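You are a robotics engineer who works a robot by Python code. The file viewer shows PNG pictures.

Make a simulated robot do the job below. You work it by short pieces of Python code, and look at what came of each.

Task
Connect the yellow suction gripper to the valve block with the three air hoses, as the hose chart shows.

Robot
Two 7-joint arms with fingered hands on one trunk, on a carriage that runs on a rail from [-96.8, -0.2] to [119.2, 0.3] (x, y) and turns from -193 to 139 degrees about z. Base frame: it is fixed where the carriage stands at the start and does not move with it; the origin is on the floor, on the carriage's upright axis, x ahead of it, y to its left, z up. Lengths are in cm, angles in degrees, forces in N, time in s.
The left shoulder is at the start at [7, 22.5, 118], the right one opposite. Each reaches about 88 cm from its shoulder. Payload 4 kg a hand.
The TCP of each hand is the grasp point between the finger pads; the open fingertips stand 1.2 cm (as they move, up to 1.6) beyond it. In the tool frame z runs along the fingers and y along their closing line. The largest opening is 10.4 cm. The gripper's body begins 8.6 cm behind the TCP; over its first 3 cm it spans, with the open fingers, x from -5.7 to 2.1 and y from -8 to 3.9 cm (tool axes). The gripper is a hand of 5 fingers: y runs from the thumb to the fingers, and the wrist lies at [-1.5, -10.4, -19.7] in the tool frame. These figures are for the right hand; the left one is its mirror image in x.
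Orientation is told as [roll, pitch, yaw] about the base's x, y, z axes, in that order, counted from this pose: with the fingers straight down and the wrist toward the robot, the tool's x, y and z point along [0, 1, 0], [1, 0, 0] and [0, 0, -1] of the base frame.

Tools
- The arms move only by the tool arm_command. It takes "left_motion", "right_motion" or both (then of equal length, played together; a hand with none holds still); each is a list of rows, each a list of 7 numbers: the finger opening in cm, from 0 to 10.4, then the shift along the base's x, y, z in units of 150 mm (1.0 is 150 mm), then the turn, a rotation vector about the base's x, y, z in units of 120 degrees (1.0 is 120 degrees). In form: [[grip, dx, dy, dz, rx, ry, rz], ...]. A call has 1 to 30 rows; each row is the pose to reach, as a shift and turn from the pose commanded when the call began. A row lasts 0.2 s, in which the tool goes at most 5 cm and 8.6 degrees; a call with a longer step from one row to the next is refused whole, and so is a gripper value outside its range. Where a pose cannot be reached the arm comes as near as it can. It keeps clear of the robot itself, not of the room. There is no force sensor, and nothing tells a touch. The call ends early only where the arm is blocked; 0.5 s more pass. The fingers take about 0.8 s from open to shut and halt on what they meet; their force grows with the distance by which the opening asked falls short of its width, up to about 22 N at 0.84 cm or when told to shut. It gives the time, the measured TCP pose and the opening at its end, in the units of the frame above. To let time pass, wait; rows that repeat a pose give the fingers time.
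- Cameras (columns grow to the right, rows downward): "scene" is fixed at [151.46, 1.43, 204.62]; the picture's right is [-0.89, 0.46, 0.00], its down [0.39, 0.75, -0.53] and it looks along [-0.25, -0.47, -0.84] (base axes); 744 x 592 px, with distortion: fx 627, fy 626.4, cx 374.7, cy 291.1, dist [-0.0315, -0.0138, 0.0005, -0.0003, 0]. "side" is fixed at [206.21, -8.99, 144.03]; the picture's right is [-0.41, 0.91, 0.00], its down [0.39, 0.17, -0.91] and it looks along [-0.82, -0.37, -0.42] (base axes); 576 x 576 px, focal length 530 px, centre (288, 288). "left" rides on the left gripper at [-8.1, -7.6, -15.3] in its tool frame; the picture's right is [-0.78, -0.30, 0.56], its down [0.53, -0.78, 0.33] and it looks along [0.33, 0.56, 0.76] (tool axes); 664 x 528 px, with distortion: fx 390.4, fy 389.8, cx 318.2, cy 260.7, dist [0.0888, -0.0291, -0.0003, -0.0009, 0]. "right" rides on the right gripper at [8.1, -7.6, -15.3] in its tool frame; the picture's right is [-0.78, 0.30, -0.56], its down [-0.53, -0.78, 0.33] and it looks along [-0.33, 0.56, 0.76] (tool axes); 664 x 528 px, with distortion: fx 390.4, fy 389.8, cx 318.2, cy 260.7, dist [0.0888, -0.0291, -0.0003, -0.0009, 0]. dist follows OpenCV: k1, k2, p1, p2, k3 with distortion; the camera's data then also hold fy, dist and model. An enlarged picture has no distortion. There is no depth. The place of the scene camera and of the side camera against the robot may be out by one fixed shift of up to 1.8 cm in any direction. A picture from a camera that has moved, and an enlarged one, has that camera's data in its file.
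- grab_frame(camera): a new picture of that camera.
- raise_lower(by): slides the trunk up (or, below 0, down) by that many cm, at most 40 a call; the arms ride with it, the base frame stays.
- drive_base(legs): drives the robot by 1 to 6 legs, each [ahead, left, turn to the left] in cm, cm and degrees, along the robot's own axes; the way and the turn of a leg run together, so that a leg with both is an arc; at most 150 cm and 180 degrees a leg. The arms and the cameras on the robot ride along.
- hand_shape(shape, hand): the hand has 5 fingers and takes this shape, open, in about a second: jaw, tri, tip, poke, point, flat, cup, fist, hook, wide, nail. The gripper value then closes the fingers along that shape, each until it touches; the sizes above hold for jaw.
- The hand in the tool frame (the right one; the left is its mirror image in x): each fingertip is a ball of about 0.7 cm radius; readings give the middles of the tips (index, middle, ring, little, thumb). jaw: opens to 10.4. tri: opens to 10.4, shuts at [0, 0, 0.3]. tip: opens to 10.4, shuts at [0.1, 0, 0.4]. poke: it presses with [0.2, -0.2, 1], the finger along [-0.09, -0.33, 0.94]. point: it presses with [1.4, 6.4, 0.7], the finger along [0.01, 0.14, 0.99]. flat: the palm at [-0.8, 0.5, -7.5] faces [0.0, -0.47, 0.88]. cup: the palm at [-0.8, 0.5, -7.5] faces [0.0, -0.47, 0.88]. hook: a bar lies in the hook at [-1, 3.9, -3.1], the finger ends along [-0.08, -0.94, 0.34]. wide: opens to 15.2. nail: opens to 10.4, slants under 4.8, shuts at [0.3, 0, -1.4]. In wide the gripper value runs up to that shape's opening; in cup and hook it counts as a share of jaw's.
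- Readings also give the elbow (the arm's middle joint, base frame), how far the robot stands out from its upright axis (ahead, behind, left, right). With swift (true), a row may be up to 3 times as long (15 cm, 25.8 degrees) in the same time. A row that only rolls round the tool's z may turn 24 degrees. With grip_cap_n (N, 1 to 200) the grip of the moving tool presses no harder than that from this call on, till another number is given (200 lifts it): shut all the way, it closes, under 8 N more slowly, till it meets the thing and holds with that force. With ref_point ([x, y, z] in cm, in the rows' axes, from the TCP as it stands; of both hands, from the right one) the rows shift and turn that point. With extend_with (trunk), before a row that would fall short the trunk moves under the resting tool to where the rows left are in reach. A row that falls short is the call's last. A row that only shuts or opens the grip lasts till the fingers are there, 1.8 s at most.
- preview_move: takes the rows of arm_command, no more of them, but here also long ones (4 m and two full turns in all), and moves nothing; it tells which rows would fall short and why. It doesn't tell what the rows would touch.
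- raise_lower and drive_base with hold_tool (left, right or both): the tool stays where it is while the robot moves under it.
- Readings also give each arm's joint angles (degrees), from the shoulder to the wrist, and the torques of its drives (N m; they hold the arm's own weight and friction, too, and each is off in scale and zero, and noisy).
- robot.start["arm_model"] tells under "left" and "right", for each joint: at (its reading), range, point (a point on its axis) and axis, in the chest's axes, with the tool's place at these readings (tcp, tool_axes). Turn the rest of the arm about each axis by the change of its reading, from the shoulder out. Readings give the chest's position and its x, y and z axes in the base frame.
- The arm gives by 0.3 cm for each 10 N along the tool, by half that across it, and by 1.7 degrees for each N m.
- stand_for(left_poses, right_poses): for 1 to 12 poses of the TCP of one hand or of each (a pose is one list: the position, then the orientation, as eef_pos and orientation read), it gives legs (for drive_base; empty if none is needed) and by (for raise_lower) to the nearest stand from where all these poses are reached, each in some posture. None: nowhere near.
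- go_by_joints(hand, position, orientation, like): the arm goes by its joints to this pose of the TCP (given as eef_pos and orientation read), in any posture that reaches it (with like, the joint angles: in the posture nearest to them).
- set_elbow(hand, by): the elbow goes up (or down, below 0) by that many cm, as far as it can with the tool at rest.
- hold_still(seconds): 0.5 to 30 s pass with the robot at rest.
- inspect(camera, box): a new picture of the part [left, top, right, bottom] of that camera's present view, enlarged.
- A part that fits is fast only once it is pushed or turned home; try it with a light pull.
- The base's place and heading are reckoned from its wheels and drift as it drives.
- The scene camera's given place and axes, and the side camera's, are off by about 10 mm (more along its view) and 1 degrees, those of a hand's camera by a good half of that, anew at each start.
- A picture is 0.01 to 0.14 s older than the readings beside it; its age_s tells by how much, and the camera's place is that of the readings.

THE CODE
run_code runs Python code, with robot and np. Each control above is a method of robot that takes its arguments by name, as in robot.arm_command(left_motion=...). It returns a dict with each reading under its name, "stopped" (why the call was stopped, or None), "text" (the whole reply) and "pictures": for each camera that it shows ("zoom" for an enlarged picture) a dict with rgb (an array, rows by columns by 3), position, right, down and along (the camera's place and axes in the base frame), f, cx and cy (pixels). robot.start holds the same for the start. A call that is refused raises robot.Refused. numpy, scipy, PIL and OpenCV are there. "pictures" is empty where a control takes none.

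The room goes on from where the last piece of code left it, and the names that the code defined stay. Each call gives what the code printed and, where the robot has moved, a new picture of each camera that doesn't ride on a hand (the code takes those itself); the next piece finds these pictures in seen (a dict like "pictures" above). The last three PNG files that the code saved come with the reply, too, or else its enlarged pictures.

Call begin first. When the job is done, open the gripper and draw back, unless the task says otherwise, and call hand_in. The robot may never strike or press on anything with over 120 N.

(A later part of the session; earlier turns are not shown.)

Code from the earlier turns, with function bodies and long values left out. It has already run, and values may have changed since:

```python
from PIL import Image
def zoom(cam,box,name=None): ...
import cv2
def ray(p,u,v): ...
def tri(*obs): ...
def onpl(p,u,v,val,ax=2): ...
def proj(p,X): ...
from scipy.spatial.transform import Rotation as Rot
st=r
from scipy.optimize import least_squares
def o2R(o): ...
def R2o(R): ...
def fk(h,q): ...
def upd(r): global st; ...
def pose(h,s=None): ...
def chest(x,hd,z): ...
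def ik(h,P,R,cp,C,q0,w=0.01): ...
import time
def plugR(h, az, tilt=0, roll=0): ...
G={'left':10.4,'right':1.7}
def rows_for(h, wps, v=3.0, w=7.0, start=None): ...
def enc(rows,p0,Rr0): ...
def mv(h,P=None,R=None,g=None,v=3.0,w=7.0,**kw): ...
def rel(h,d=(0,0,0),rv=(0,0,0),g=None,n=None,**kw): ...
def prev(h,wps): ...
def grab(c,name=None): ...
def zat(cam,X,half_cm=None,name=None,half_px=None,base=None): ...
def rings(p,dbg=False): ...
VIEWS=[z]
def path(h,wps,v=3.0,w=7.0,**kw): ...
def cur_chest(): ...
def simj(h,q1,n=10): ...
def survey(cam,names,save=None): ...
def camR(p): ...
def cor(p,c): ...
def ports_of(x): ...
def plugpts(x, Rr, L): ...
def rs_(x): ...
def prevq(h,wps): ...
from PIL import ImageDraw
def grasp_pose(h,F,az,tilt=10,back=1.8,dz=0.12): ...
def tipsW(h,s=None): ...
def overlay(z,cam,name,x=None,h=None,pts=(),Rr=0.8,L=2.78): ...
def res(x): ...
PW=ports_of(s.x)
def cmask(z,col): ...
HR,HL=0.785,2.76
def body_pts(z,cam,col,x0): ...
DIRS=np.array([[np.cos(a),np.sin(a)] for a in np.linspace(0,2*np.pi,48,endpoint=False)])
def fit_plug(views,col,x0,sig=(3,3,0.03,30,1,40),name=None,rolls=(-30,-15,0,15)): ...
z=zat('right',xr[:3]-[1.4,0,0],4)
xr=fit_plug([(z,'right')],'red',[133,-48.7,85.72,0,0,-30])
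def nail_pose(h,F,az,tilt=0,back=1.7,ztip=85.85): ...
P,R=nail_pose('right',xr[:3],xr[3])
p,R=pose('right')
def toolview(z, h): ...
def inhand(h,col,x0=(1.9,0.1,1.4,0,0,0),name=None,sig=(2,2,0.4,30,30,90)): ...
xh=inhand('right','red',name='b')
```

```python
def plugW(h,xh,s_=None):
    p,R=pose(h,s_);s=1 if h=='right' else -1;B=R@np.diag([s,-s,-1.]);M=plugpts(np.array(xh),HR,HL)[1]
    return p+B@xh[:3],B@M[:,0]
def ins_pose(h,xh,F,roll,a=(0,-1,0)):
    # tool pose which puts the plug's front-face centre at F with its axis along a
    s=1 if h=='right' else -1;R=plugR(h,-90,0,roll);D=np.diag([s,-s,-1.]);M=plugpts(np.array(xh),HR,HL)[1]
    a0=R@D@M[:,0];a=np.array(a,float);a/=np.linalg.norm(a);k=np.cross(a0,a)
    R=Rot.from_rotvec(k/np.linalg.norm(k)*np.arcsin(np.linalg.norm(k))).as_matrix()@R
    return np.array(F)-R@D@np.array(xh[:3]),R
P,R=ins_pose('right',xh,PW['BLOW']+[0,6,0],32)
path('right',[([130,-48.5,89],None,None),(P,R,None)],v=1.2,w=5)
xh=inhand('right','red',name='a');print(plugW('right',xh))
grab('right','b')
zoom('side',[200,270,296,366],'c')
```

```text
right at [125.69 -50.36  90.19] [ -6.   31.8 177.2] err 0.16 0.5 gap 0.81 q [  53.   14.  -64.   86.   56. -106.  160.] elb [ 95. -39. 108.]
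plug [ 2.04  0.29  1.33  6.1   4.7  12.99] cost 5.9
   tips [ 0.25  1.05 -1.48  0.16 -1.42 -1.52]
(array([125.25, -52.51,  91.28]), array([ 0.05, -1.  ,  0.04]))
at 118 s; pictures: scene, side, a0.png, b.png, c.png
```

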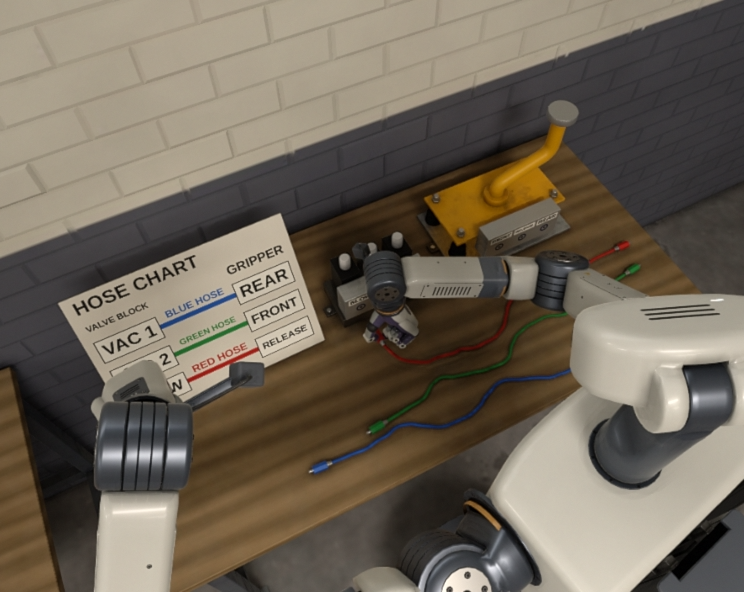

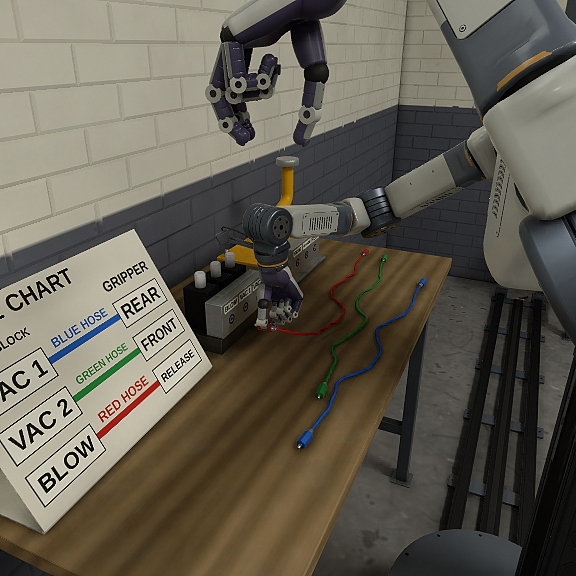

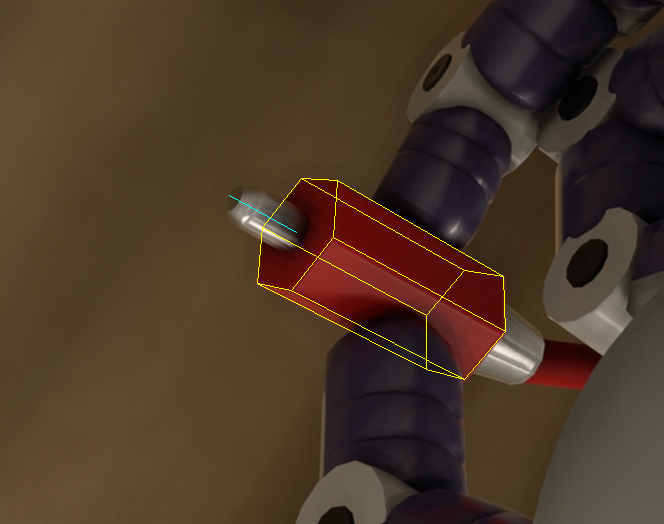

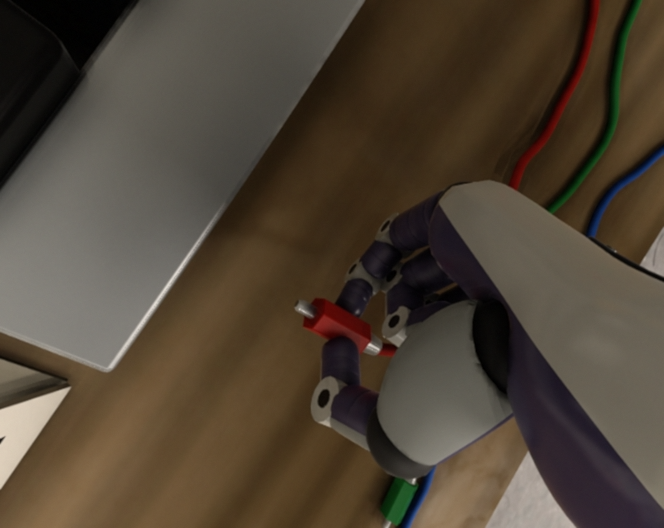

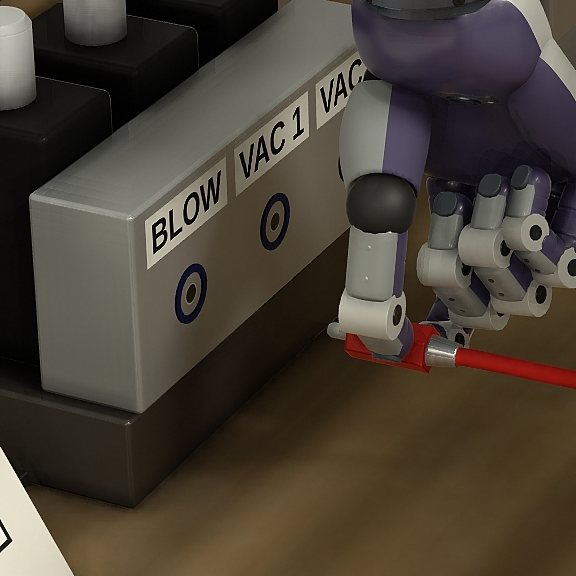

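```python
P,R=nail_pose('right',[130.5,-49.5,0],-15,ztip=85.85)
path('right',[(P+[0,0,3],R,None),(P+[0,0,0.05],R,None)],v=1.2,w=5)
rel('right',g=2.8,n=3)
rel('right',[0,0,3],n=3)
def pick(h,col,x0,tilt=18,back=1.75,zt=85.72,look=True):
    z=zat(h,np.array(x0[:3])-1.4*np.array([np.cos(np.radians(x0[3])),np.sin(np.radians(x0[3])),0]),4)
    x=fit_plug([(z,h)],col,x0,name='a');return x
xr=pick('right','red',[130.5,-49.5,85.72,-15,0,-30])
```

```text
right at [128.8  -49.11  84.43] [   0.1    0.  -104.7] err 0.24 0.3 gap 0.81 q [  63.    8. -100.   90.   29.  -92.  115.] elb [ 99. -41. 112.]
right at [128.75 -49.08  84.39] [   0.1    0.  -104.7] gap 2.8
right at [128.6  -48.98  87.57] [   0.1    0.  -104.7] gap 2.8
plug [131.1  -49.3   85.72 -15.03  -0.32 -30.62] cost 7.0
at 125 s; pictures: scene, side, a0.png
```

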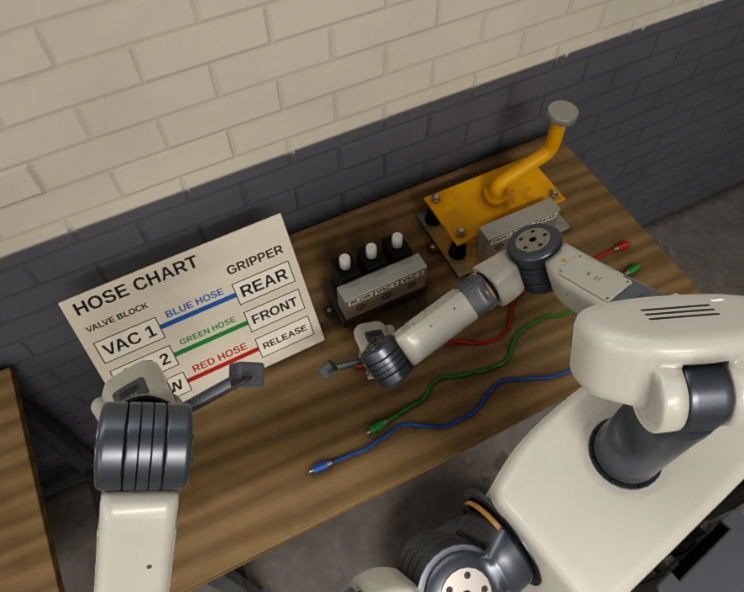

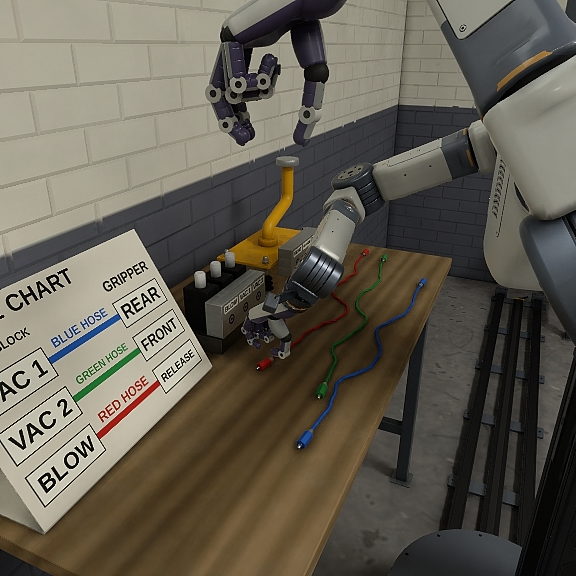

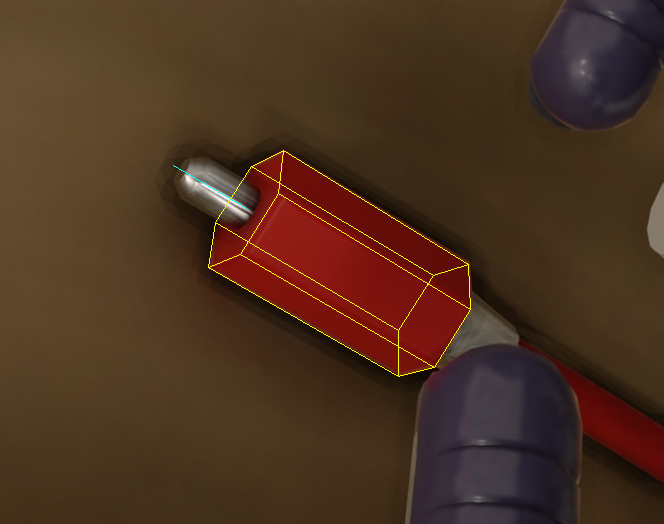

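```python
def grip_plug(h,x,tilt=18,back=1.75,ztip=85.58,lift=1.6):
    P,R=nail_pose(h,x[:3],x[3],tilt,back,ztip)
    if not mv(h,P+[0,0,2.2],R,g=2.7,v=2,w=6): return
    mv(h,P+[0,0,0.7],R,v=0.8)
    rel(h,[0,0,-0.7],n=4);print(st[h+'_joint torques'],tipsW(h)[[0,4]].ravel())
    rel(h,g=0,n=1,grip_cap_n=5)
    rel(h,[0,0,lift],n=2)
    rel(h,g=0,n=2,grip_cap_n=10)
grip_plug('right',xr)
xh=inhand('right','red',x0=(1.9,0.2,0.9,0,-15,0),name='a')
zoom('side',[215,310,311,406],'b')
```

```text
right at [129.6  -48.94  86.3 ] [  17.9    0.4 -105. ] err 0.07 0.4 gap 2.78 q [ 61.  17. -99. 101.  19. -83. 127.] elb [ 94. -40. 111.]
right at [129.47 -49.    84.84] [  18.3   -0.5 -104.9] err 0.12 0.6 gap 2.78 q [  60.   16. -101.   99.   17.  -82.  128.] elb [ 94. -40. 111.]
right at [129.58 -48.87  84.17] [  18.4   -0.3 -104.9] gap 2.82
[9.76, -1.47, 5.66, 3.05, -0.32, -0.13, -0.11] [128.84 -50.82  85.59 129.81 -46.75  85.75]
right at [129.55 -49.02  84.22] [  18.4   -0.3 -105. ] gap 1.5
right at [129.53 -48.9   85.65] [  18.2   -0.3 -104.9] gap 1.17
right at [129.54 -48.93  85.64] [  18.3   -0.3 -105. ] gap 1.02
plug [  2.06   0.42   0.99   2.64 -14.89  23.23] cost 3.1
   tips [ 0.29  1.03 -1.3   0.3  -1.5  -1.45]
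at 131 s; pictures: scene, side, a0.png, b.png
```

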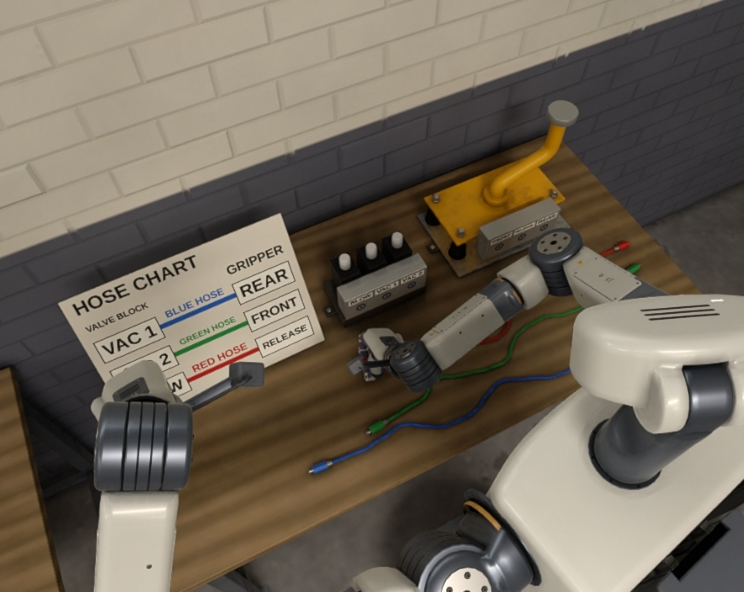

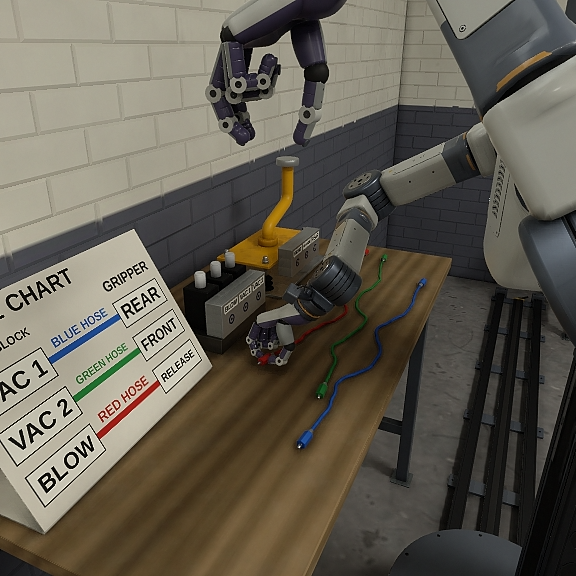

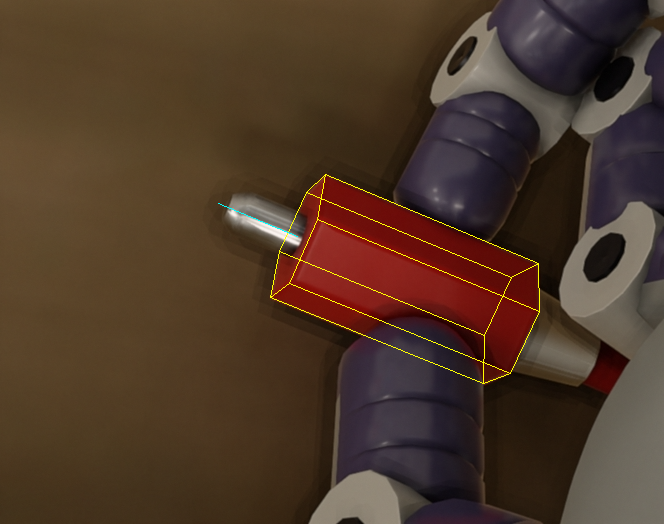

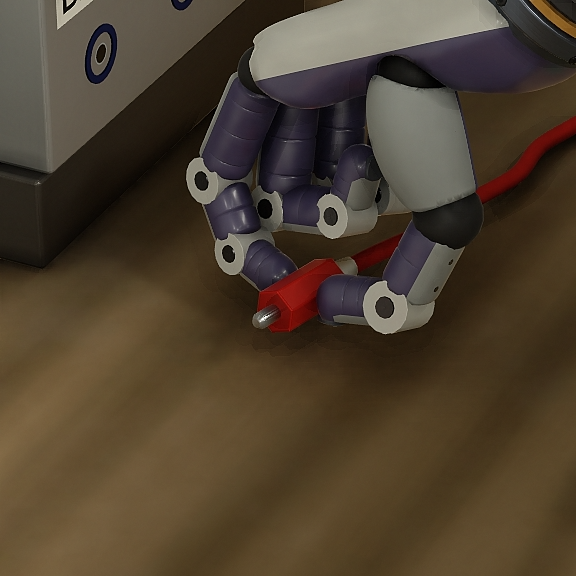

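```python
P,R=ins_pose('right',xh,PW['BLOW']+[0,6,0],38)
if path('right',[([129,-48.5,89],None,None),(P,R,None)],v=1.2,w=5):
    xh=inhand('right','red',x0=xh,name='a')
    P,R=ins_pose('right',xh,PW['BLOW']+[0,3,0],38)
    mv('right',P,R,v=0.8)
    xh=inhand('right','red',x0=xh,name='a');print(plugW('right',xh))
    grab('right','b')
    zs=zoom('side',[200,270,296,366],'c')
```

```text
right at [125.87 -50.77  90.06] [ 12.3  38.4 176.3] err 0.08 0.5 gap 1.05 q [  43.   16.  -60.   99.   36. -102.  173.] elb [ 93. -35. 104.]
plug [  1.67   0.42   0.87   8.6  -16.42  20.59] cost 1.5
   tips [ 0.28  1.12 -1.46  0.08 -1.42 -1.6 ]
right at [126.   -53.99  90.16] [ 10.3  38.9 169.8] err 0.18 0.4 gap 0.94 q [  45.   14.  -57.   91.   37. -102.  173.] elb [ 95. -35. 105.]
plug [  2.18   0.47   0.96   8.14 -14.52  13.51] cost 1.8
   tips [ 0.32  1.13 -1.33  0.37 -1.38 -1.46]
(array([125.19, -55.85,  91.49]), array([-0.02, -1.  ,  0.03]))
at 138 s; pictures: scene, side, a0.png, b.png, c.png
```

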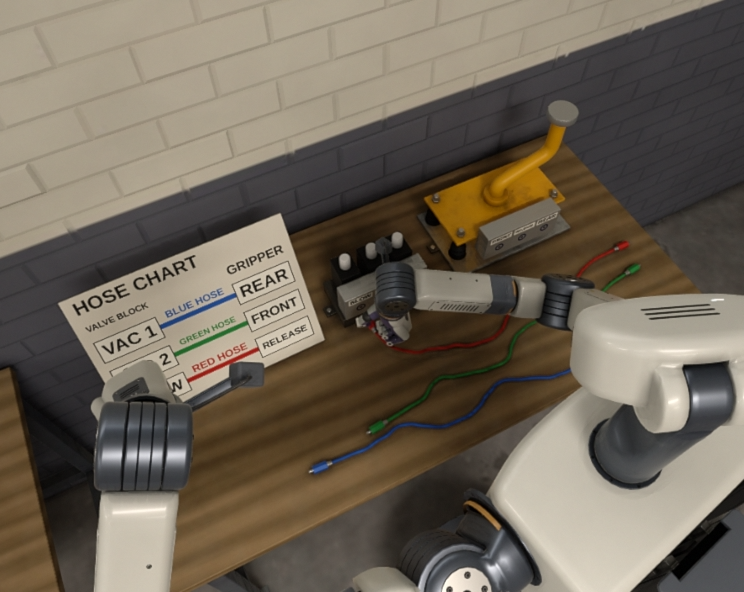

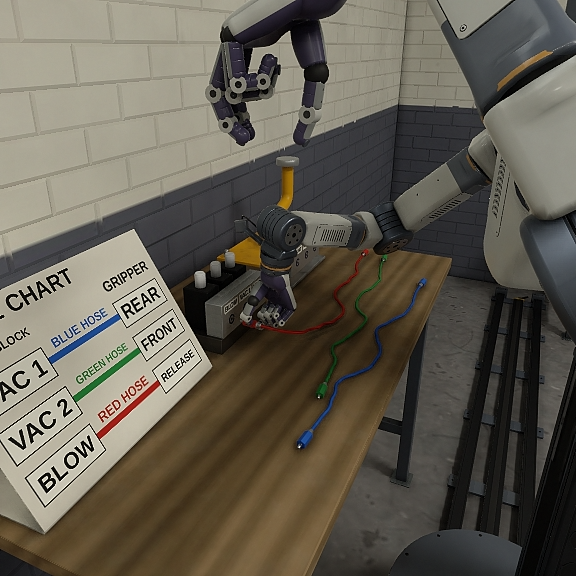

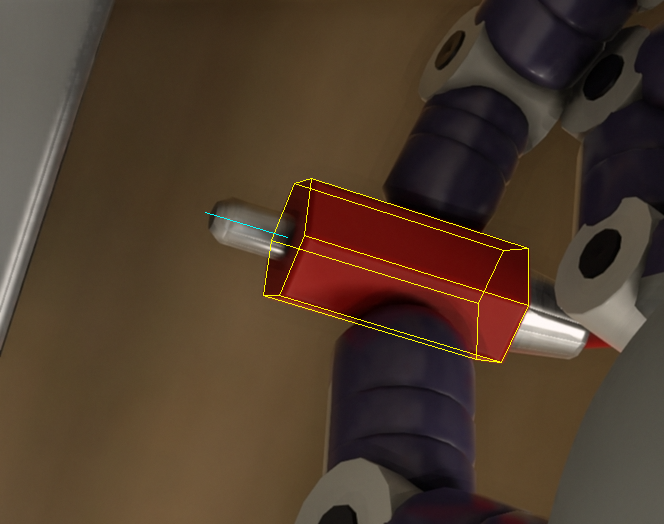

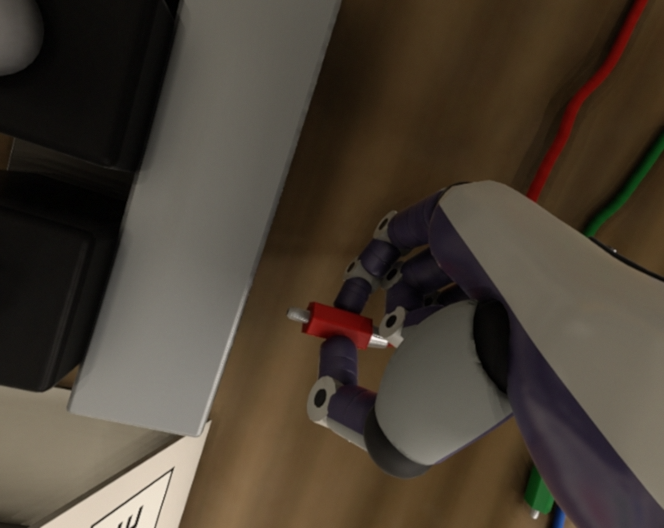

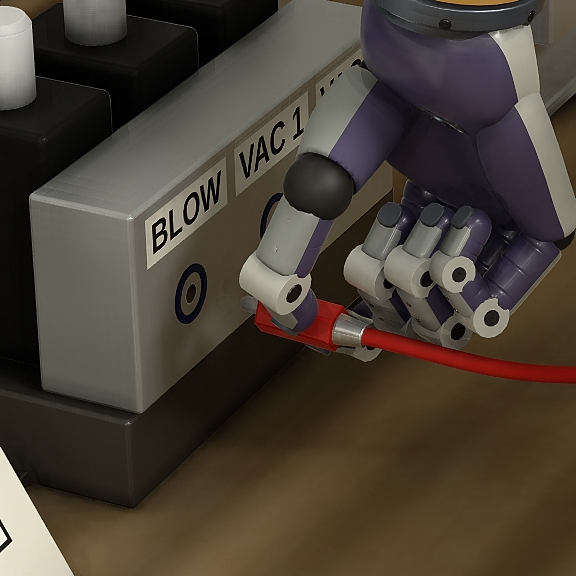

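```python
zsc=zoom('scene',[305,260,429,359],'a')
CT={'right':(np.array([8.1,-7.6,-15.3]),np.array([[-0.78,0.30,-0.56],[-0.53,-0.78,0.33],[-0.33,0.56,0.76]]).T),'left':None}
for h in ['left','right']:
    L=[];Ms=[]
    for p,s_ in ([(robot.start['pictures'][h],robot.start),(grab(h),st)]):
        P,R=pose(h,s_);L.append(R.T@(p['position']-P));Ms.append(R.T@camR(p))
    print(h,L,Rot.from_matrix(Ms[0]@Ms[1].T).as_rotvec(degrees=True));CT[h]=(np.mean(L,0),Rot.from_matrix(Ms).mean().as_matrix())
def look_pose(h,cam,target,spin,off=30):
    s=1 if h=='left' else -1
    dc=np.array([s*np.sin(np.radians(off)),0,np.cos(np.radians(off))]);dt=CT[h][1]@dc
    d=np.array(target,float)-cam;d/=np.linalg.norm(d)
    Rn=o2R([0,0,-90]);k=np.cross(Rn@dt,d);R=Rot.from_rotvec(k/np.linalg.norm(k)*np.arccos(Rn@dt@d)).as_matrix()@Rn
    R=Rot.from_rotvec(d*np.radians(spin)).as_matrix()@R
    return np.array(cam)-R@CT[h][0],R
cp,C=cur_chest();tg=PW['BLOW']
for cam in [tg+[24,17,8],tg+[28,10,6],tg+[18,22,8]]:
    for spin in range(-90,181,45):
        P,R=look_pose('left',cam,tg,spin);q,e,m,el=ik('left',P,R,cp,C,np.array([30,40,-40,110,30,-40,0.]))
        print(cam.round(),spin,P.round(),'wr',(P+R@[1.5,-10.4,-19.7]).round(),q.round(),round(e,1),round(m),el.round())
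```

```text
left [array([ -8.14,  -7.69, -15.24]), array([ -8.28,  -7.45, -15.36])] [-0.04 -0.14 -0.05]
right [array([  8.08,  -7.7 , -15.17]), array([  8.33,  -7.68, -15.38])] [ 0.1  -0.04 -0.2 ]
[149. -42.  99.] -90 [135. -45.  87.] wr [151. -31.  96.] [ -3.  32. -21. 103.  70. -40.  80.] 0.0 41 [158.  -0.  99.]
[149. -42.  99.] -45 [140. -51.  86.] wr [155. -36.  92.] [  4.  26. -16.  87.  91. -35.  12.] 0.0 49 [156.  -4.  97.]
[149. -42.  99.] 0 [143. -56.  90.] wr [159. -42.  94.] [ 38.  46. -68.  75.  13.  27.  82.] 0.0 69 [167. -14. 109.]
[149. -42.  99.] 45 [142. -59.  97.] wr [160. -45. 100.] [ 41.  45. -61.  76.  -4.  37.  58.] 0.0 68 [167. -16. 109.]
[149. -42.  99.] 90 [138. -56. 103.] wr [157. -45. 106.] [ 45.  49. -62.  89. -16.  40.  31.] 0.0 55 [168. -15. 112.]
[149. -42.  99.] 135 [133. -50. 105.] wr [153. -41. 110.] [ 58.  57. -80. 105. -20.  33.  -5.] 0.0 39 [171. -15. 117.]
[149. -42.  99.] 180 [131. -45. 101.] wr [149. -35. 108.] [ 36.  56. -62. 116. -69.  33. -11.] 0.0 28 [170. -11. 112.]
[153. -49.  97.] -90 [137. -47.  87.] wr [157. -38.  95.] [ 10.  31. -21.  85.  92. -61.  65.] 0.0 54 [159.  -7.  99.]
[153. -49.  97.] -45 [140. -53.  84.] wr [159. -43.  90.] [ 18.  20. -12.  63.  96. -60.   5.] 0.0 43 [154. -12.  98.]
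[153. -49.  97.] 0 [142. -60.  87.] wr [162. -50.  90.] [ 34.  13.  -5.  39. 105. -70. -52.] 0.0 36 [152. -21. 102.]
[153. -49.  97.] 45 [142. -63.  94.] wr [162. -55.  96.] [ 52.  24. -62.  31. -13.  72.  74.] 0.0 29 [158. -26. 109.]
[153. -49.  97.] 90 [140. -61. 101.] wr [161. -55. 103.] [  40.   16.  -10.   52.  115.  -87. -123.] 0.0 28 [154. -23. 104.]
[153. -49.  97.] 135 [137. -55. 104.] wr [158. -50. 107.] [ 56.  45. -70.  76. -20.  67.   2.] 0.0 48 [167. -20. 114.]
[153. -49.  97.] 180 [135. -48. 101.] wr [156. -43. 107.] [ 45.  52. -64.  93. -40.  60. -31.] 0.0 51 [169. -15. 113.]
[143. -37.  99.] -90 [132. -44.  86.] wr [144. -27.  94.] [-13.  20. -20. 110.  34. -32.  94.] 0.0 34 [151.   4.  96.]
[143. -37.  99.] -45 [138. -49.  86.] wr [149. -31.  92.] [ -2.  32. -28.  99.  39.  -8.  60.] 0.0 45 [158.  -0.  99.]
[143. -37.  99.] 0 [141. -54.  92.] wr [153. -35.  95.] [ 15.  44. -43.  95.  36.   9.  37.] 0.0 49 [165.  -6. 104.]
[143. -37.  99.] 45 [140. -55.  99.] wr [154. -38. 102.] [ 28.  51. -53.  99.  17.  15.  22.] 0.0 45 [168. -10. 108.]
[143. -37.  99.] 90 [135. -53. 104.] wr [150. -37. 108.] [ 42.  55. -66. 110.  -1.  11.   4.] 0.0 34 [170. -12. 113.]
[143. -37.  99.] 135 [129. -48. 104.] wr [145. -34. 110.] [ 60.  55. -90. 121.  27.  -2. -63.] 0.0 23 [171. -16. 117.]
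[143. -37.  99.] 180 [126. -43.  99.] wr [140. -29. 107.] [  52.   51.  -92.  126.   15.  -21. -101.] 0.0 18 [169. -16. 114.]
at 140 s; pictures: a.png
```

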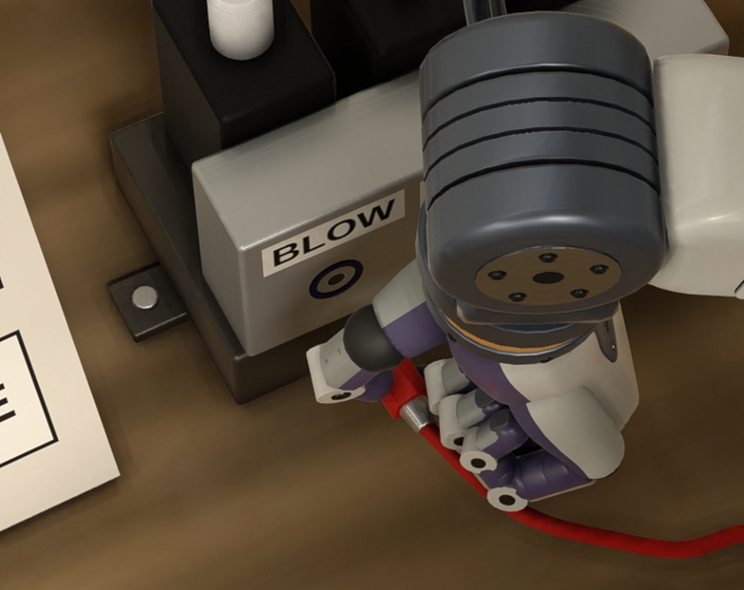

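```python
for h,s in [('right',1),('left',-1)]: CT[h]=(np.array([8.1*s,-7.6,-15.3]),CT[h][1])
def toolview(z,h):
    s=1 if h=='right' else -1;D=np.diag([s,-s,-1.]);q=dict(z);q['position']=D@CT[h][0];q['right'],q['down'],q['along']=(D@CT[h][1]).T
    return q
def campose(z,h):
    R=camR(z)@CT[h][1].T;return np.array(z['position'])-R@CT[h][0],R
cam=tg+[22,21,8]
Pl,Rl=look_pose('left',cam,tg,35)
q,e,m,el=ik('left',Pl+[2,3,10],Rl,cp,C,np.array([30,50,-53,99,17,25,22.]));print(Pl,q.round(),e,m)
simj('left',q)
```

```text
[142.53 -55.63  96.73] [ 32.  63. -51. 106.   9.  18.  57.] 5.001303407323276e-05 38.46762376464454
0.0 tcp [162. -31. 135.] wrist [162. -21. 155.] elb [175.  -3. 132.]
0.1 tcp [162. -38. 134.] wrist [162. -25. 152.] elb [175.  -4. 131.]
0.2 tcp [162. -44. 133.] wrist [162. -28. 149.] elb [175.  -6. 130.]
0.3 tcp [162. -49. 131.] wrist [162. -32. 145.] elb [175.  -7. 129.]
0.4 tcp [161. -54. 129.] wrist [162. -34. 141.] elb [175.  -8. 128.]
0.5 tcp [160. -57. 127.] wrist [162. -37. 136.] elb [174.  -9. 126.]
0.6 tcp [158. -59. 124.] wrist [162. -38. 131.] elb [174.  -9. 124.]
0.7 tcp [155. -60. 120.] wrist [162. -39. 126.] elb [174.  -9. 121.]
0.8 tcp [152. -59. 116.] wrist [161. -39. 120.] elb [173.  -9. 119.]
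0.9 tcp [148. -57. 112.] wrist [161. -38. 115.] elb [173.  -9. 117.]
1.0 tcp [145. -53. 107.] wrist [160. -37. 109.] elb [172.  -7. 114.]
at 140 s; pictures: none, as the robot has not moved
```

```python
upd(robot.hand_shape(shape='fist',hand='left'));G['left']=3
upd(robot.go_by_joints(hand='left',position=list(Pl+[2,3,10]),orientation=list(R2o(Rl)),like=list(q)))
print(pose('left')[0],st['left_joint angles'],pose('right')[0])
grab('left','a')
mv('left',Pl+[0,2,0],Rl,v=1.5)
grab('left','b')
zl=zat('left',tg+[0,1.5,0],4,'c')
```

```text
[144.52 -52.63 106.76] [33.3, 63.6, -51.9, 105.7, 10.5, 17.5, 55.2] [126.   -54.24  90.28]
left at [142.45 -53.55  96.55] [  -3.3  -55.3 -127.2] err 0.22 0.2 gap 9.59 q [ 26.  52. -52.  93.   8.  24.  46.] elb [168.  -9. 108.]
at 146 s; pictures: scene, side, a.png, b.png, c.png
```

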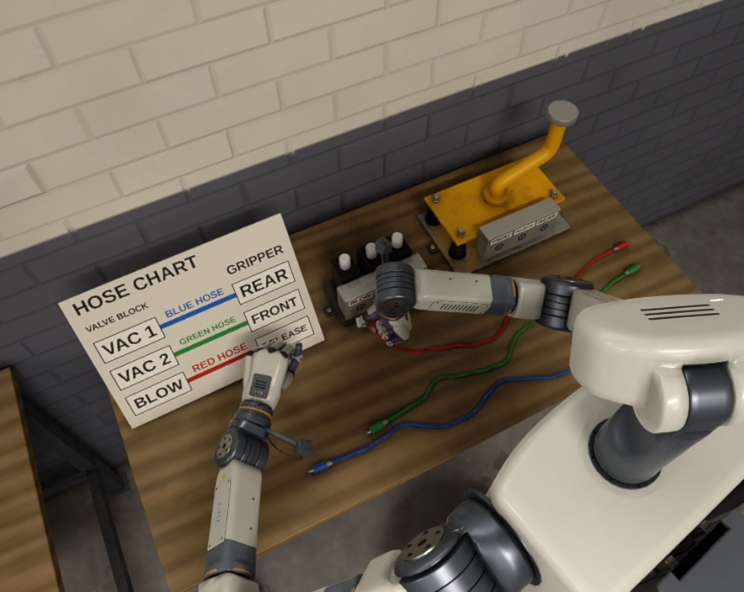

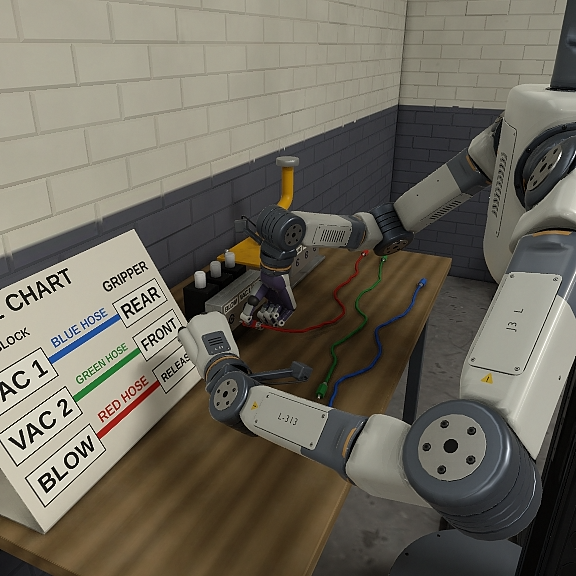

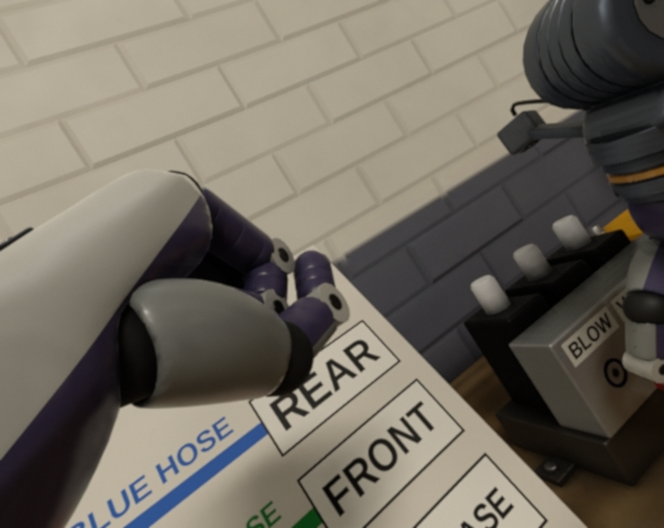

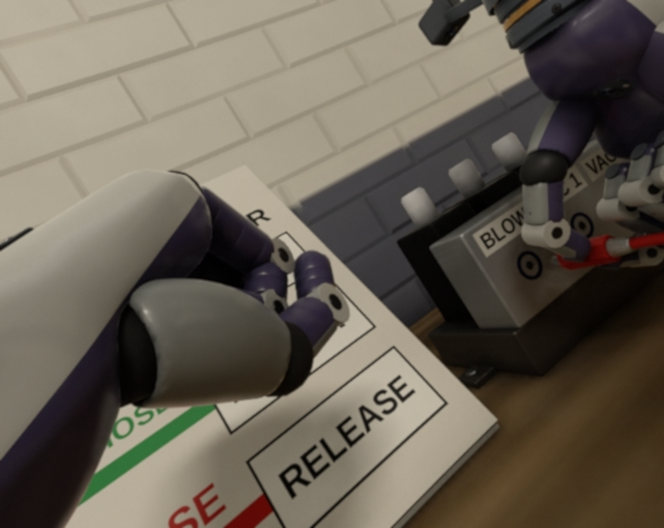

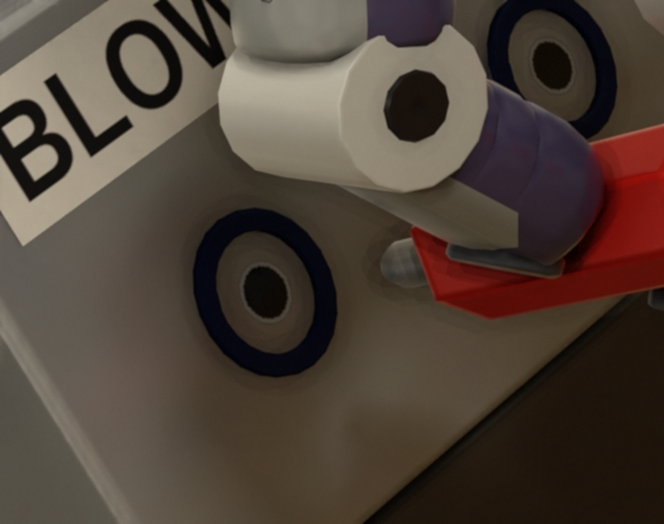

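```python
def anchor(z,cam,X,uv):
    # turn the (calibrated) camera so that X falls on uv
    c=cor(z,cam);d0=np.array(X)-c['position'];d0/=np.linalg.norm(d0);d1=ray(c,*uv)[1]
    k=np.cross(d1,d0);Q=Rot.from_rotvec(k).as_matrix()
    for n in ['right','down','along']: c[n]=Q@c[n]
    return c
def ring_near(z,cam,X):
    rs=rings(z);u=proj(cor(z,cam),X)
    return min(rs,key=lambda r:np.linalg.norm(r[0]-u))[0] if rs else None
def plug_from_hand(h,col,x0,name=None,sig=(2,2,0.25,30,30,90)):
    p,R=pose(h);s=1 if h=='right' else -1
    z=zat(h,p+R@[1.3*s,0,-1.2],4);x=fit_plug([(toolview(z,h),h)],col,x0,sig=sig,name=name,rolls=(-20,0,20))
    p,R=campose(z,h);B=R@np.diag([s,-s,-1.]);M=plugpts(x,HR,HL)[1]
    return x,p+B@x[:3],B@M[:,0],z
xh,F,a,zr=plug_from_hand('right','red',xh,'a');print(F,a,F+a*0.62-tg)
zl=zat('left',tg+[0,1.5,0],4);ul=ring_near(zl,'left',tg);print(ul,proj(cor(zl,'left'),tg));cl=anchor(zl,'left',tg,ul)
zs=zoom('side',[200,270,296,366]);us=rings(zs);print(us)
us=us[0][0];cs=anchor(zs,'side',tg,us)
def mark(z,c,pts,name,crop=None,k=2):
    im=Image.fromarray(z['rgb']);o=np.zeros(2)
    if crop is not None:
        o=np.round(proj(c,crop)-[160,130]);im=im.crop((*o,*(o+[320,260]))).resize((320*k,260*k),Image.BICUBIC);im=im.point(lambda v:255*(v/255)**0.7)
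    else: k=1
    d=ImageDraw.Draw(im)
    for X,r_,col in pts:
        u=(proj(c,X)-o+0.5)*k-0.5;rr=r_*c['f']/((X-c['position'])@c['along'])*k;d.ellipse([*(u-rr),*(u+rr)],outline=col)
    print(name,'origin',o)
    if name: im.save(name+'.png')
    return im
pts=[(F+a*0.62,0.28,(0,255,255)),(tg,0.02,(255,255,0))]
mark(zl,cl,pts,'b',tg+[0,1,0]);mark(zs,cs,pts,'c',tg+[0,1,0]);
```

```text
plug [  1.95   0.52   0.83  12.15 -18.55   9.28] cost 2.5
[125.3  -55.92  91.55] [ 0.07 -1.    0.01] [0.06 1.99 0.15]
[264.61 292.01] [240.53 285.22]
[]
Traceback (most recent call last):
  File "code38", line 18, in <module>
    us=us[0][0];cs=anchor(zs,'side',tg,us)
       ~~^^^
IndexError: list index out of range
at 146 s; pictures: a0.png
```

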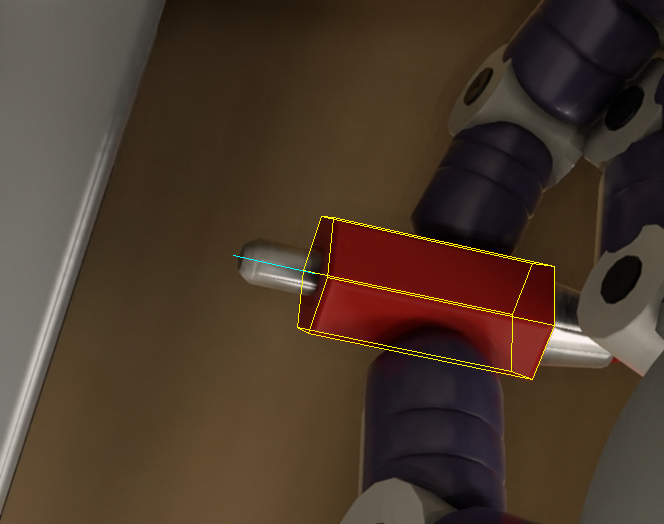

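```python
def joint_fit(h,col,tg,xh0,name='a',uvport=None,tgvis=None):
    o='left' if h=='right' else 'right';s=1 if h=='right' else -1
    p,R=pose(h);zr=zat(h,p+R@[1.3*s,0,-1.2],4);zl=zat(o,p+R@[1.3*s,0,-1.2],4.5)
    tv=tg if tgvis is None else tgvis
    ul=uvport if uvport is not None else ring_near(zl,o,tv)
    if ul is not None and np.linalg.norm(ul-proj(cor(zl,o),tv))<90:
        cl=anchor(zl,o,tv,ul);global ANCH;ANCH=(cl['position'].copy(),camR(cl))
    else:
        print('ring hidden: last anchor kept');cl=dict(zl);cl['position']=ANCH[0];cl['right'],cl['down'],cl['along']=ANCH[1].T
    p,R=campose(zr,h);B=R@np.diag([s,-s,-1.])
    zt=toolview(zr,h);c,hull,sc=body_pts(zt,h,col,xh0)
    # observer: everything of that colour, thick parts only, near the plug
    M0=plugpts(np.array(xh0),HR,HL)[1];F0=p+B@xh0[:3];a0=B@M0[:,0]
    scl=cl['f']/((F0-cl['position'])@cl['along']);m=cmask(zl,col)
    keep=np.zeros_like(m);U=np.array([proj(cl,p+B@v) for v in plugpts(np.array(xh0)+np.r_[M0[:,0]*0.3,0,0,0],HR+0.5,HL+0.6)[0].values()])
    cv2.fillConvexPoly(keep,cv2.convexHull(U.astype(np.int32)),1);yy,xx=np.nonzero(m*keep);hl=cv2.convexHull(np.c_[xx,yy].astype(np.int32))[:,0].astype(float)
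    fw=proj(cl,F0+a0)-proj(cl,F0);fw/=np.linalg.norm(fw);dn=np.array([-fw[1],fw[0]])
    if dn@(proj(cl,F0-[0,0,1])-proj(cl,F0))<0: dn=-dn
    DL=np.array([dn*np.cos(t)+fw*np.sin(t) for t in np.radians(np.arange(-24,61,6))])
    x0=np.array(xh0,float)
    def f(x):
        d,_=plugpts(x,HR,HL);V=np.array(list(d.values()));U=np.array([proj(c,v) for v in V]);U2=np.array([proj(cl,p+B@v) for v in V])
        return np.r_[((U@DIRS.T).max(0)-(hull@DIRS.T).max(0)-0.5)/sc/0.03,((U2@DL.T).max(0)-(hl@DL.T).max(0)-0.5)/scl/0.03,(x-x0)/[1,1,1,20,20,40]]
    best=min([least_squares(f,x0+[0,0,0,0,0,dr],loss='soft_l1',x_scale=[.1,.1,.1,2,2,5]) for dr in (-12,0,12)],key=lambda r:r.cost);x=best.x
    d,M=plugpts(x,HR,HL);F=p+B@x[:3];a=B@M[:,0]
    ims=[]
    for z,cc,T in [(zr,c,lambda v:v),(zl,cl,lambda v:p+B@v)]:
        im=Image.fromarray(z['rgb']).point(lambda v:255*(v/255)**0.75);dr=ImageDraw.Draw(im)
        for k in range(6):
            for a_,b_ in [('f%d'%k,'f%d'%((k+1)%6)),('b%d'%k,'b%d'%((k+1)%6)),('f%d'%k,'b%d'%k)]: dr.line([tuple(proj(cc,T(d[a_]))),tuple(proj(cc,T(d[b_])))],fill=(255,255,0))
        X=T(x[:3]+M[:,0]*0.62);u=proj(cc,X);rr=0.28*cc['f']/((X-cc['position'])@cc['along']);dr.ellipse([*(u-rr),*(u+rr)],outline=(0,255,255))
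        ims.append(np.array(im))
    if name: Image.fromarray(np.hstack(ims)).save(name+'.png')
    print('inhand',x,'cost',round(best.cost,1),'| F-port',F-tg,'tip-port',F+a*0.9-tg,'axis deg',np.degrees(a[[0,2]]),'t',st['time_s'])
    return x,F,a
xh,F,a=joint_fit('right','red',tg,xh)
```

```text
inhand [  1.84   0.44   0.76  13.97 -12.91  10.89] cost 30.6 | F-port [0.03 2.7  0.03] tip-port [0.07 1.81 0.13] axis deg [2.18 6.14] t 146.3
at 146 s; pictures: a.png
```

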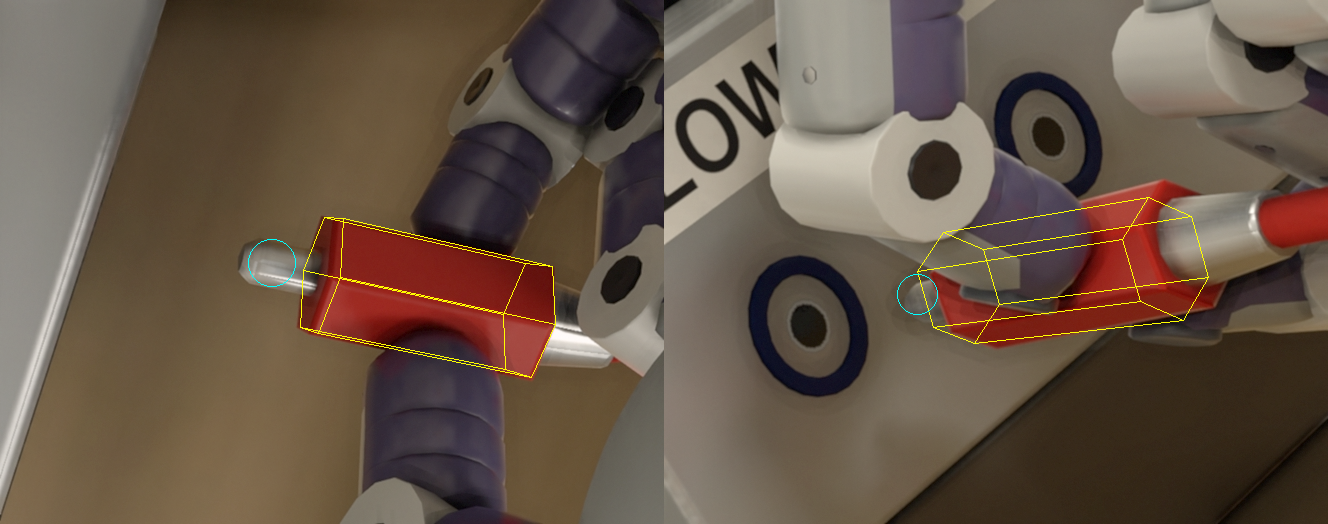

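```python
ca=anchor(VIEWS[2],'right',PW['VAC1'],ring_near(VIEWS[2],'right',PW['VAC1']));cb=anchor(VIEWS[3],'right',PW['VAC1'],ring_near(VIEWS[3],'right',PW['VAC1']))
for ua,ub in [((271,132),(125,309)),((439,259),(287,184)),((419,290),(308,213)),((256,174),(160,328)),((627,383),(461,34)),((601,379),(449,59)),((573,403),(458,97)),((519,472),(496,165))]:
    X,e=tri((ca,)+ua,(cb,)+ub);print(X-PW['VAC1'],e)
im=Image.fromarray(np.hstack([VIEWS[2]['rgb'][200:360,240:400],VIEWS[3]['rgb'][215:375,190:350]])).resize((1280,640),Image.BICUBIC).point(lambda v:255*(v/255)**0.7);im.save('a.png')
```

```text
[2.63 0.25 4.2 ] [0.02, 0.02]
[-2.73  0.1   4.03] [0.01, 0.01]
[-2.71  0.22  2.53] [0.04, 0.04]
[ 2.71 -0.02  2.15] [0.03, 0.03]
[-9.35 -0.02  4.52] [0.04, 0.04]
[-8.68  0.1   4.09] [0.02, 0.02]
[-8.63  0.13  2.41] [0.05, 0.05]
[-9.31  0.2  -2.44] [0.02, 0.02]
at 146 s; pictures: a.png
```

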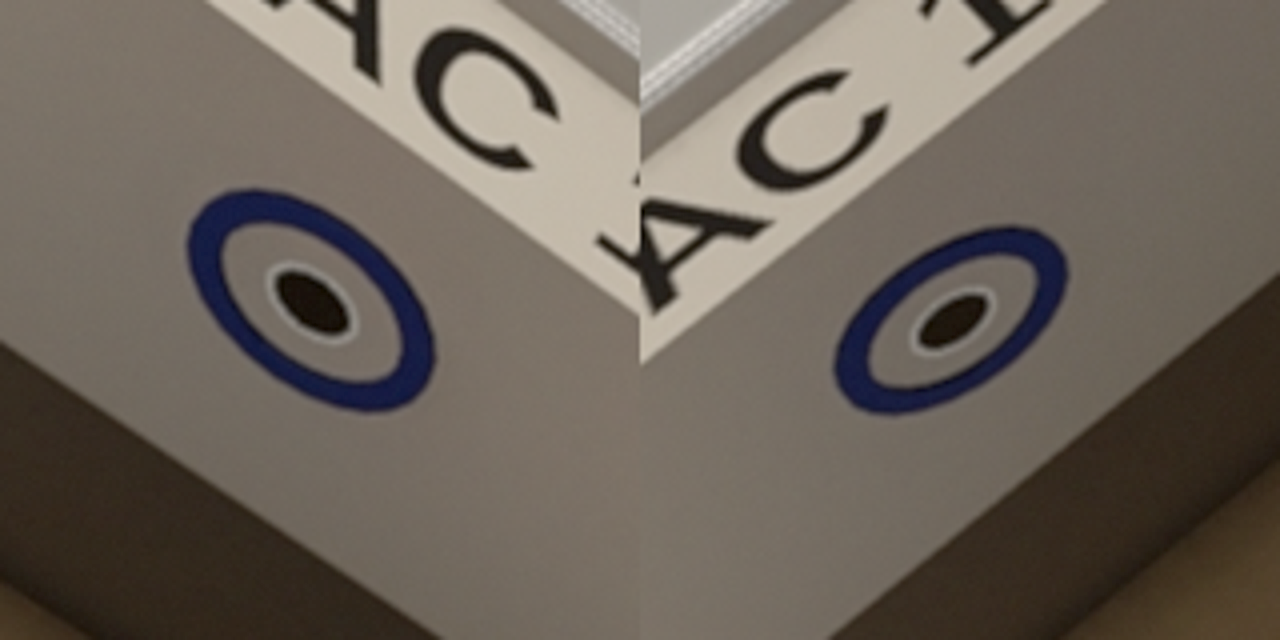

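```python
from scipy.ndimage import map_coordinates
def edge_pts(pic,c,A,Bp,nrm,n=14,w=0.7):
    # find gray->other transition across the projected segment A-Bp ; nrm = outward 3d direction
    im=cv2.GaussianBlur(pic['rgb'].astype(np.float32),(0,0),0.8);out=[];H,W=im.shape[:2]
    for t in np.linspace(0,1,n):
        X=A+(Bp-A)*t;ss=np.linspace(-w,w,71);U=np.array([proj(c,X+nrm*s_) for s_ in ss])
        if U.min()<2 or U[:,0].max()>W-3 or U[:,1].max()>H-3: continue
        v=np.array([map_coordinates(im[...,k],[U[:,1],U[:,0]],order=1) for k in range(3)]).T
        g=v[:,2];dg=-(g[2:]-g[:-2]);i=np.argmax(dg)
        if dg[i]<3 or i<2 or i>len(dg)-3: continue
        ww=np.maximum(dg[i-2:i+3],0);s0=(ss[1:-1][i-2:i+3]*ww).sum()/ww.sum();out.append(s0)
    return np.array(out)
def block_off(pic,h,mid,ux):
    c=cor(pic,h);uy=np.array([-ux[1],ux[0],0]);top=mid+[0,0,4.35]
    cx=np.clip((c['position']-mid)@ux+2*(1 if h=='right' else -1),-5.5,5.5)
    ey=edge_pts(pic,c,top+ux*(cx-3),top+ux*(cx+3),uy);o={}
    for sg in (1,-1):
        e=edge_pts(pic,c,top+ux*9.35*sg-uy*0.6,top+ux*9.35*sg-uy*3,ux*sg,n=8)
        if len(e)>3: o[sg]=(round(float(np.median(e)*sg),2),round(float(e.std()),2))
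    print('front edge off',np.median(ey).round(2),ey.std().round(2),len(ey),'ends',o);return np.median(ey),o
UX=(PW['BLOW']-PW['VAC2'])/12
pr=grab('right');block_off(pr,'right',PW['VAC1'],UX)
```

```text
front edge off -0.22 0.02 14 ends {1: (0.2, 0.01)}
at 146 s; pictures: none, as the robot has not moved
```

```python
def joint_fit(h,col,tg,xh0,mid,name='a'):
    global ANCH,DEL
    o='left' if h=='right' else 'right';s=1 if h=='right' else -1
    p,R=pose(h);pr=grab(h);zr=zat(h,p+R@[1.3*s,0,-1.2],4,base=pr);zl=zat(o,p+R@[1.3*s,0,-1.2],4.5)
    ey,ex=block_off(pr,h,mid,UX);exs=[v[0] for v in ex.values() if v[1]<0.06]
    d0=np.array([-exs[0] if exs else 0,-ey if np.isfinite(ey) else 0,0]);ds=np.array([0.06 if exs else 0.2,0.04 if np.isfinite(ey) else 0.2,0.15])
    ul=ring_near(zl,o,tg)
    if ul is not None and np.linalg.norm(ul-proj(cor(zl,o),tg))<90:
        cl=anchor(zl,o,tg,ul);ANCH=(cl['position'].copy(),camR(cl))
    else:
        print('ring hidden: last anchor kept');cl=dict(zl);cl['position']=ANCH[0];cl['right'],cl['down'],cl['along']=ANCH[1].T
    p,R=campose(pr,h);B=R@np.diag([s,-s,-1.])
    zt=toolview(zr,h);c,hull,sc=body_pts(zt,h,col,xh0)
    x0=np.array(xh0,float);M0=plugpts(x0,HR,HL)[1];F0=p+d0+B@x0[:3];a0=B@M0[:,0]
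    scl=cl['f']/((F0-cl['position'])@cl['along']);m=cmask(zl,col)
    keep=np.zeros_like(m);U=np.array([proj(cl,p+d0+B@v) for v in plugpts(x0+np.r_[M0[:,0]*0.4,0,0,0],HR+0.4,HL+0.6)[0].values()])
    cv2.fillConvexPoly(keep,cv2.convexHull(U.astype(np.int32)),1);yy,xx=np.nonzero(m*keep);hl=cv2.convexHull(np.c_[xx,yy].astype(np.int32))[:,0].astype(float)
    fw=proj(cl,F0+a0)-proj(cl,F0);fw/=np.linalg.norm(fw);dn=np.array([-fw[1],fw[0]])
    if dn@(proj(cl,F0-[0,0,1])-proj(cl,F0))<0: dn=-dn
    DL=np.array([dn*np.cos(t)+fw*np.sin(t) for t in np.radians(np.r_[np.arange(-42,61,6),[186,196,206,216]])])
    def f(x):
        d,_=plugpts(x,HR,HL);V=np.array(list(d.values()));U=np.array([proj(c,v) for v in V]);U2=np.array([proj(cl,p+x[6:]+B@v) for v in V])
        return np.r_[((U@DIRS.T).max(0)-(hull@DIRS.T).max(0)-0.5)/sc/0.03,((U2@DL.T).max(0)-(hl@DL.T).max(0)-0.5)/scl/0.03,(x[:6]-x0)/[1,1,1,20,20,40],(x[6:]-d0)/ds*2]
    best=min([least_squares(f,np.r_[x0+[0,0,0,0,0,dr],d0],loss='soft_l1',x_scale=[.1,.1,.1,2,2,5,.1,.1,.1],max_nfev=25) for dr in (-10,10)],key=lambda r:r.cost);x=best.x[:6];DEL=best.x[6:];p=p+DEL
    d,M=plugpts(x,HR,HL);F=p+B@x[:3];a=B@M[:,0]
    ims=[]
    for z,cc,T in [(zr,c,lambda v:v),(zl,cl,lambda v:p+B@v)]:
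        im=Image.fromarray(z['rgb']).point(lambda v:255*(v/255)**0.75);dr=ImageDraw.Draw(im)
        for k in range(6):
            for a_,b_ in [('f%d'%k,'f%d'%((k+1)%6)),('b%d'%k,'b%d'%((k+1)%6)),('f%d'%k,'b%d'%k)]: dr.line([tuple(proj(cc,T(d[a_]))),tuple(proj(cc,T(d[b_])))],fill=(255,255,0))
        X=T(x[:3]+M[:,0]*0.62);u=proj(cc,X);rr=0.28*cc['f']/((X-cc['position'])@cc['along']);dr.ellipse([*(u-rr),*(u+rr)],outline=(0,255,255))
        ims.append(np.array(im))
    if name: Image.fromarray(np.hstack(ims)).save(name+'.png')
    print('inhand',x,'del',DEL,'cost',round(best.cost,1),'\n  F-port',F-tg,'tip-port',F+a*0.9-tg,'axis deg',np.degrees(a[[0,2]]),'t',st['time_s'])
    return x,F,a
t0=time.time();xh,F,a=joint_fit('right','red',tg,xh,PW['VAC1']);print(time.time()-t0)
```

```text
front edge off -0.22 0.02 14 ends {1: (0.2, 0.01)}
inhand [  1.91   0.5    0.78  12.91 -17.6    7.79] del [-0.13  0.22 -0.27] cost 25.6 
  F-port [-0.08  2.86 -0.18] tip-port [-0.01  1.96 -0.16] axis deg [4.08 1.74] t 146.3
5.032503128051758
at 146 s; pictures: a.png
```

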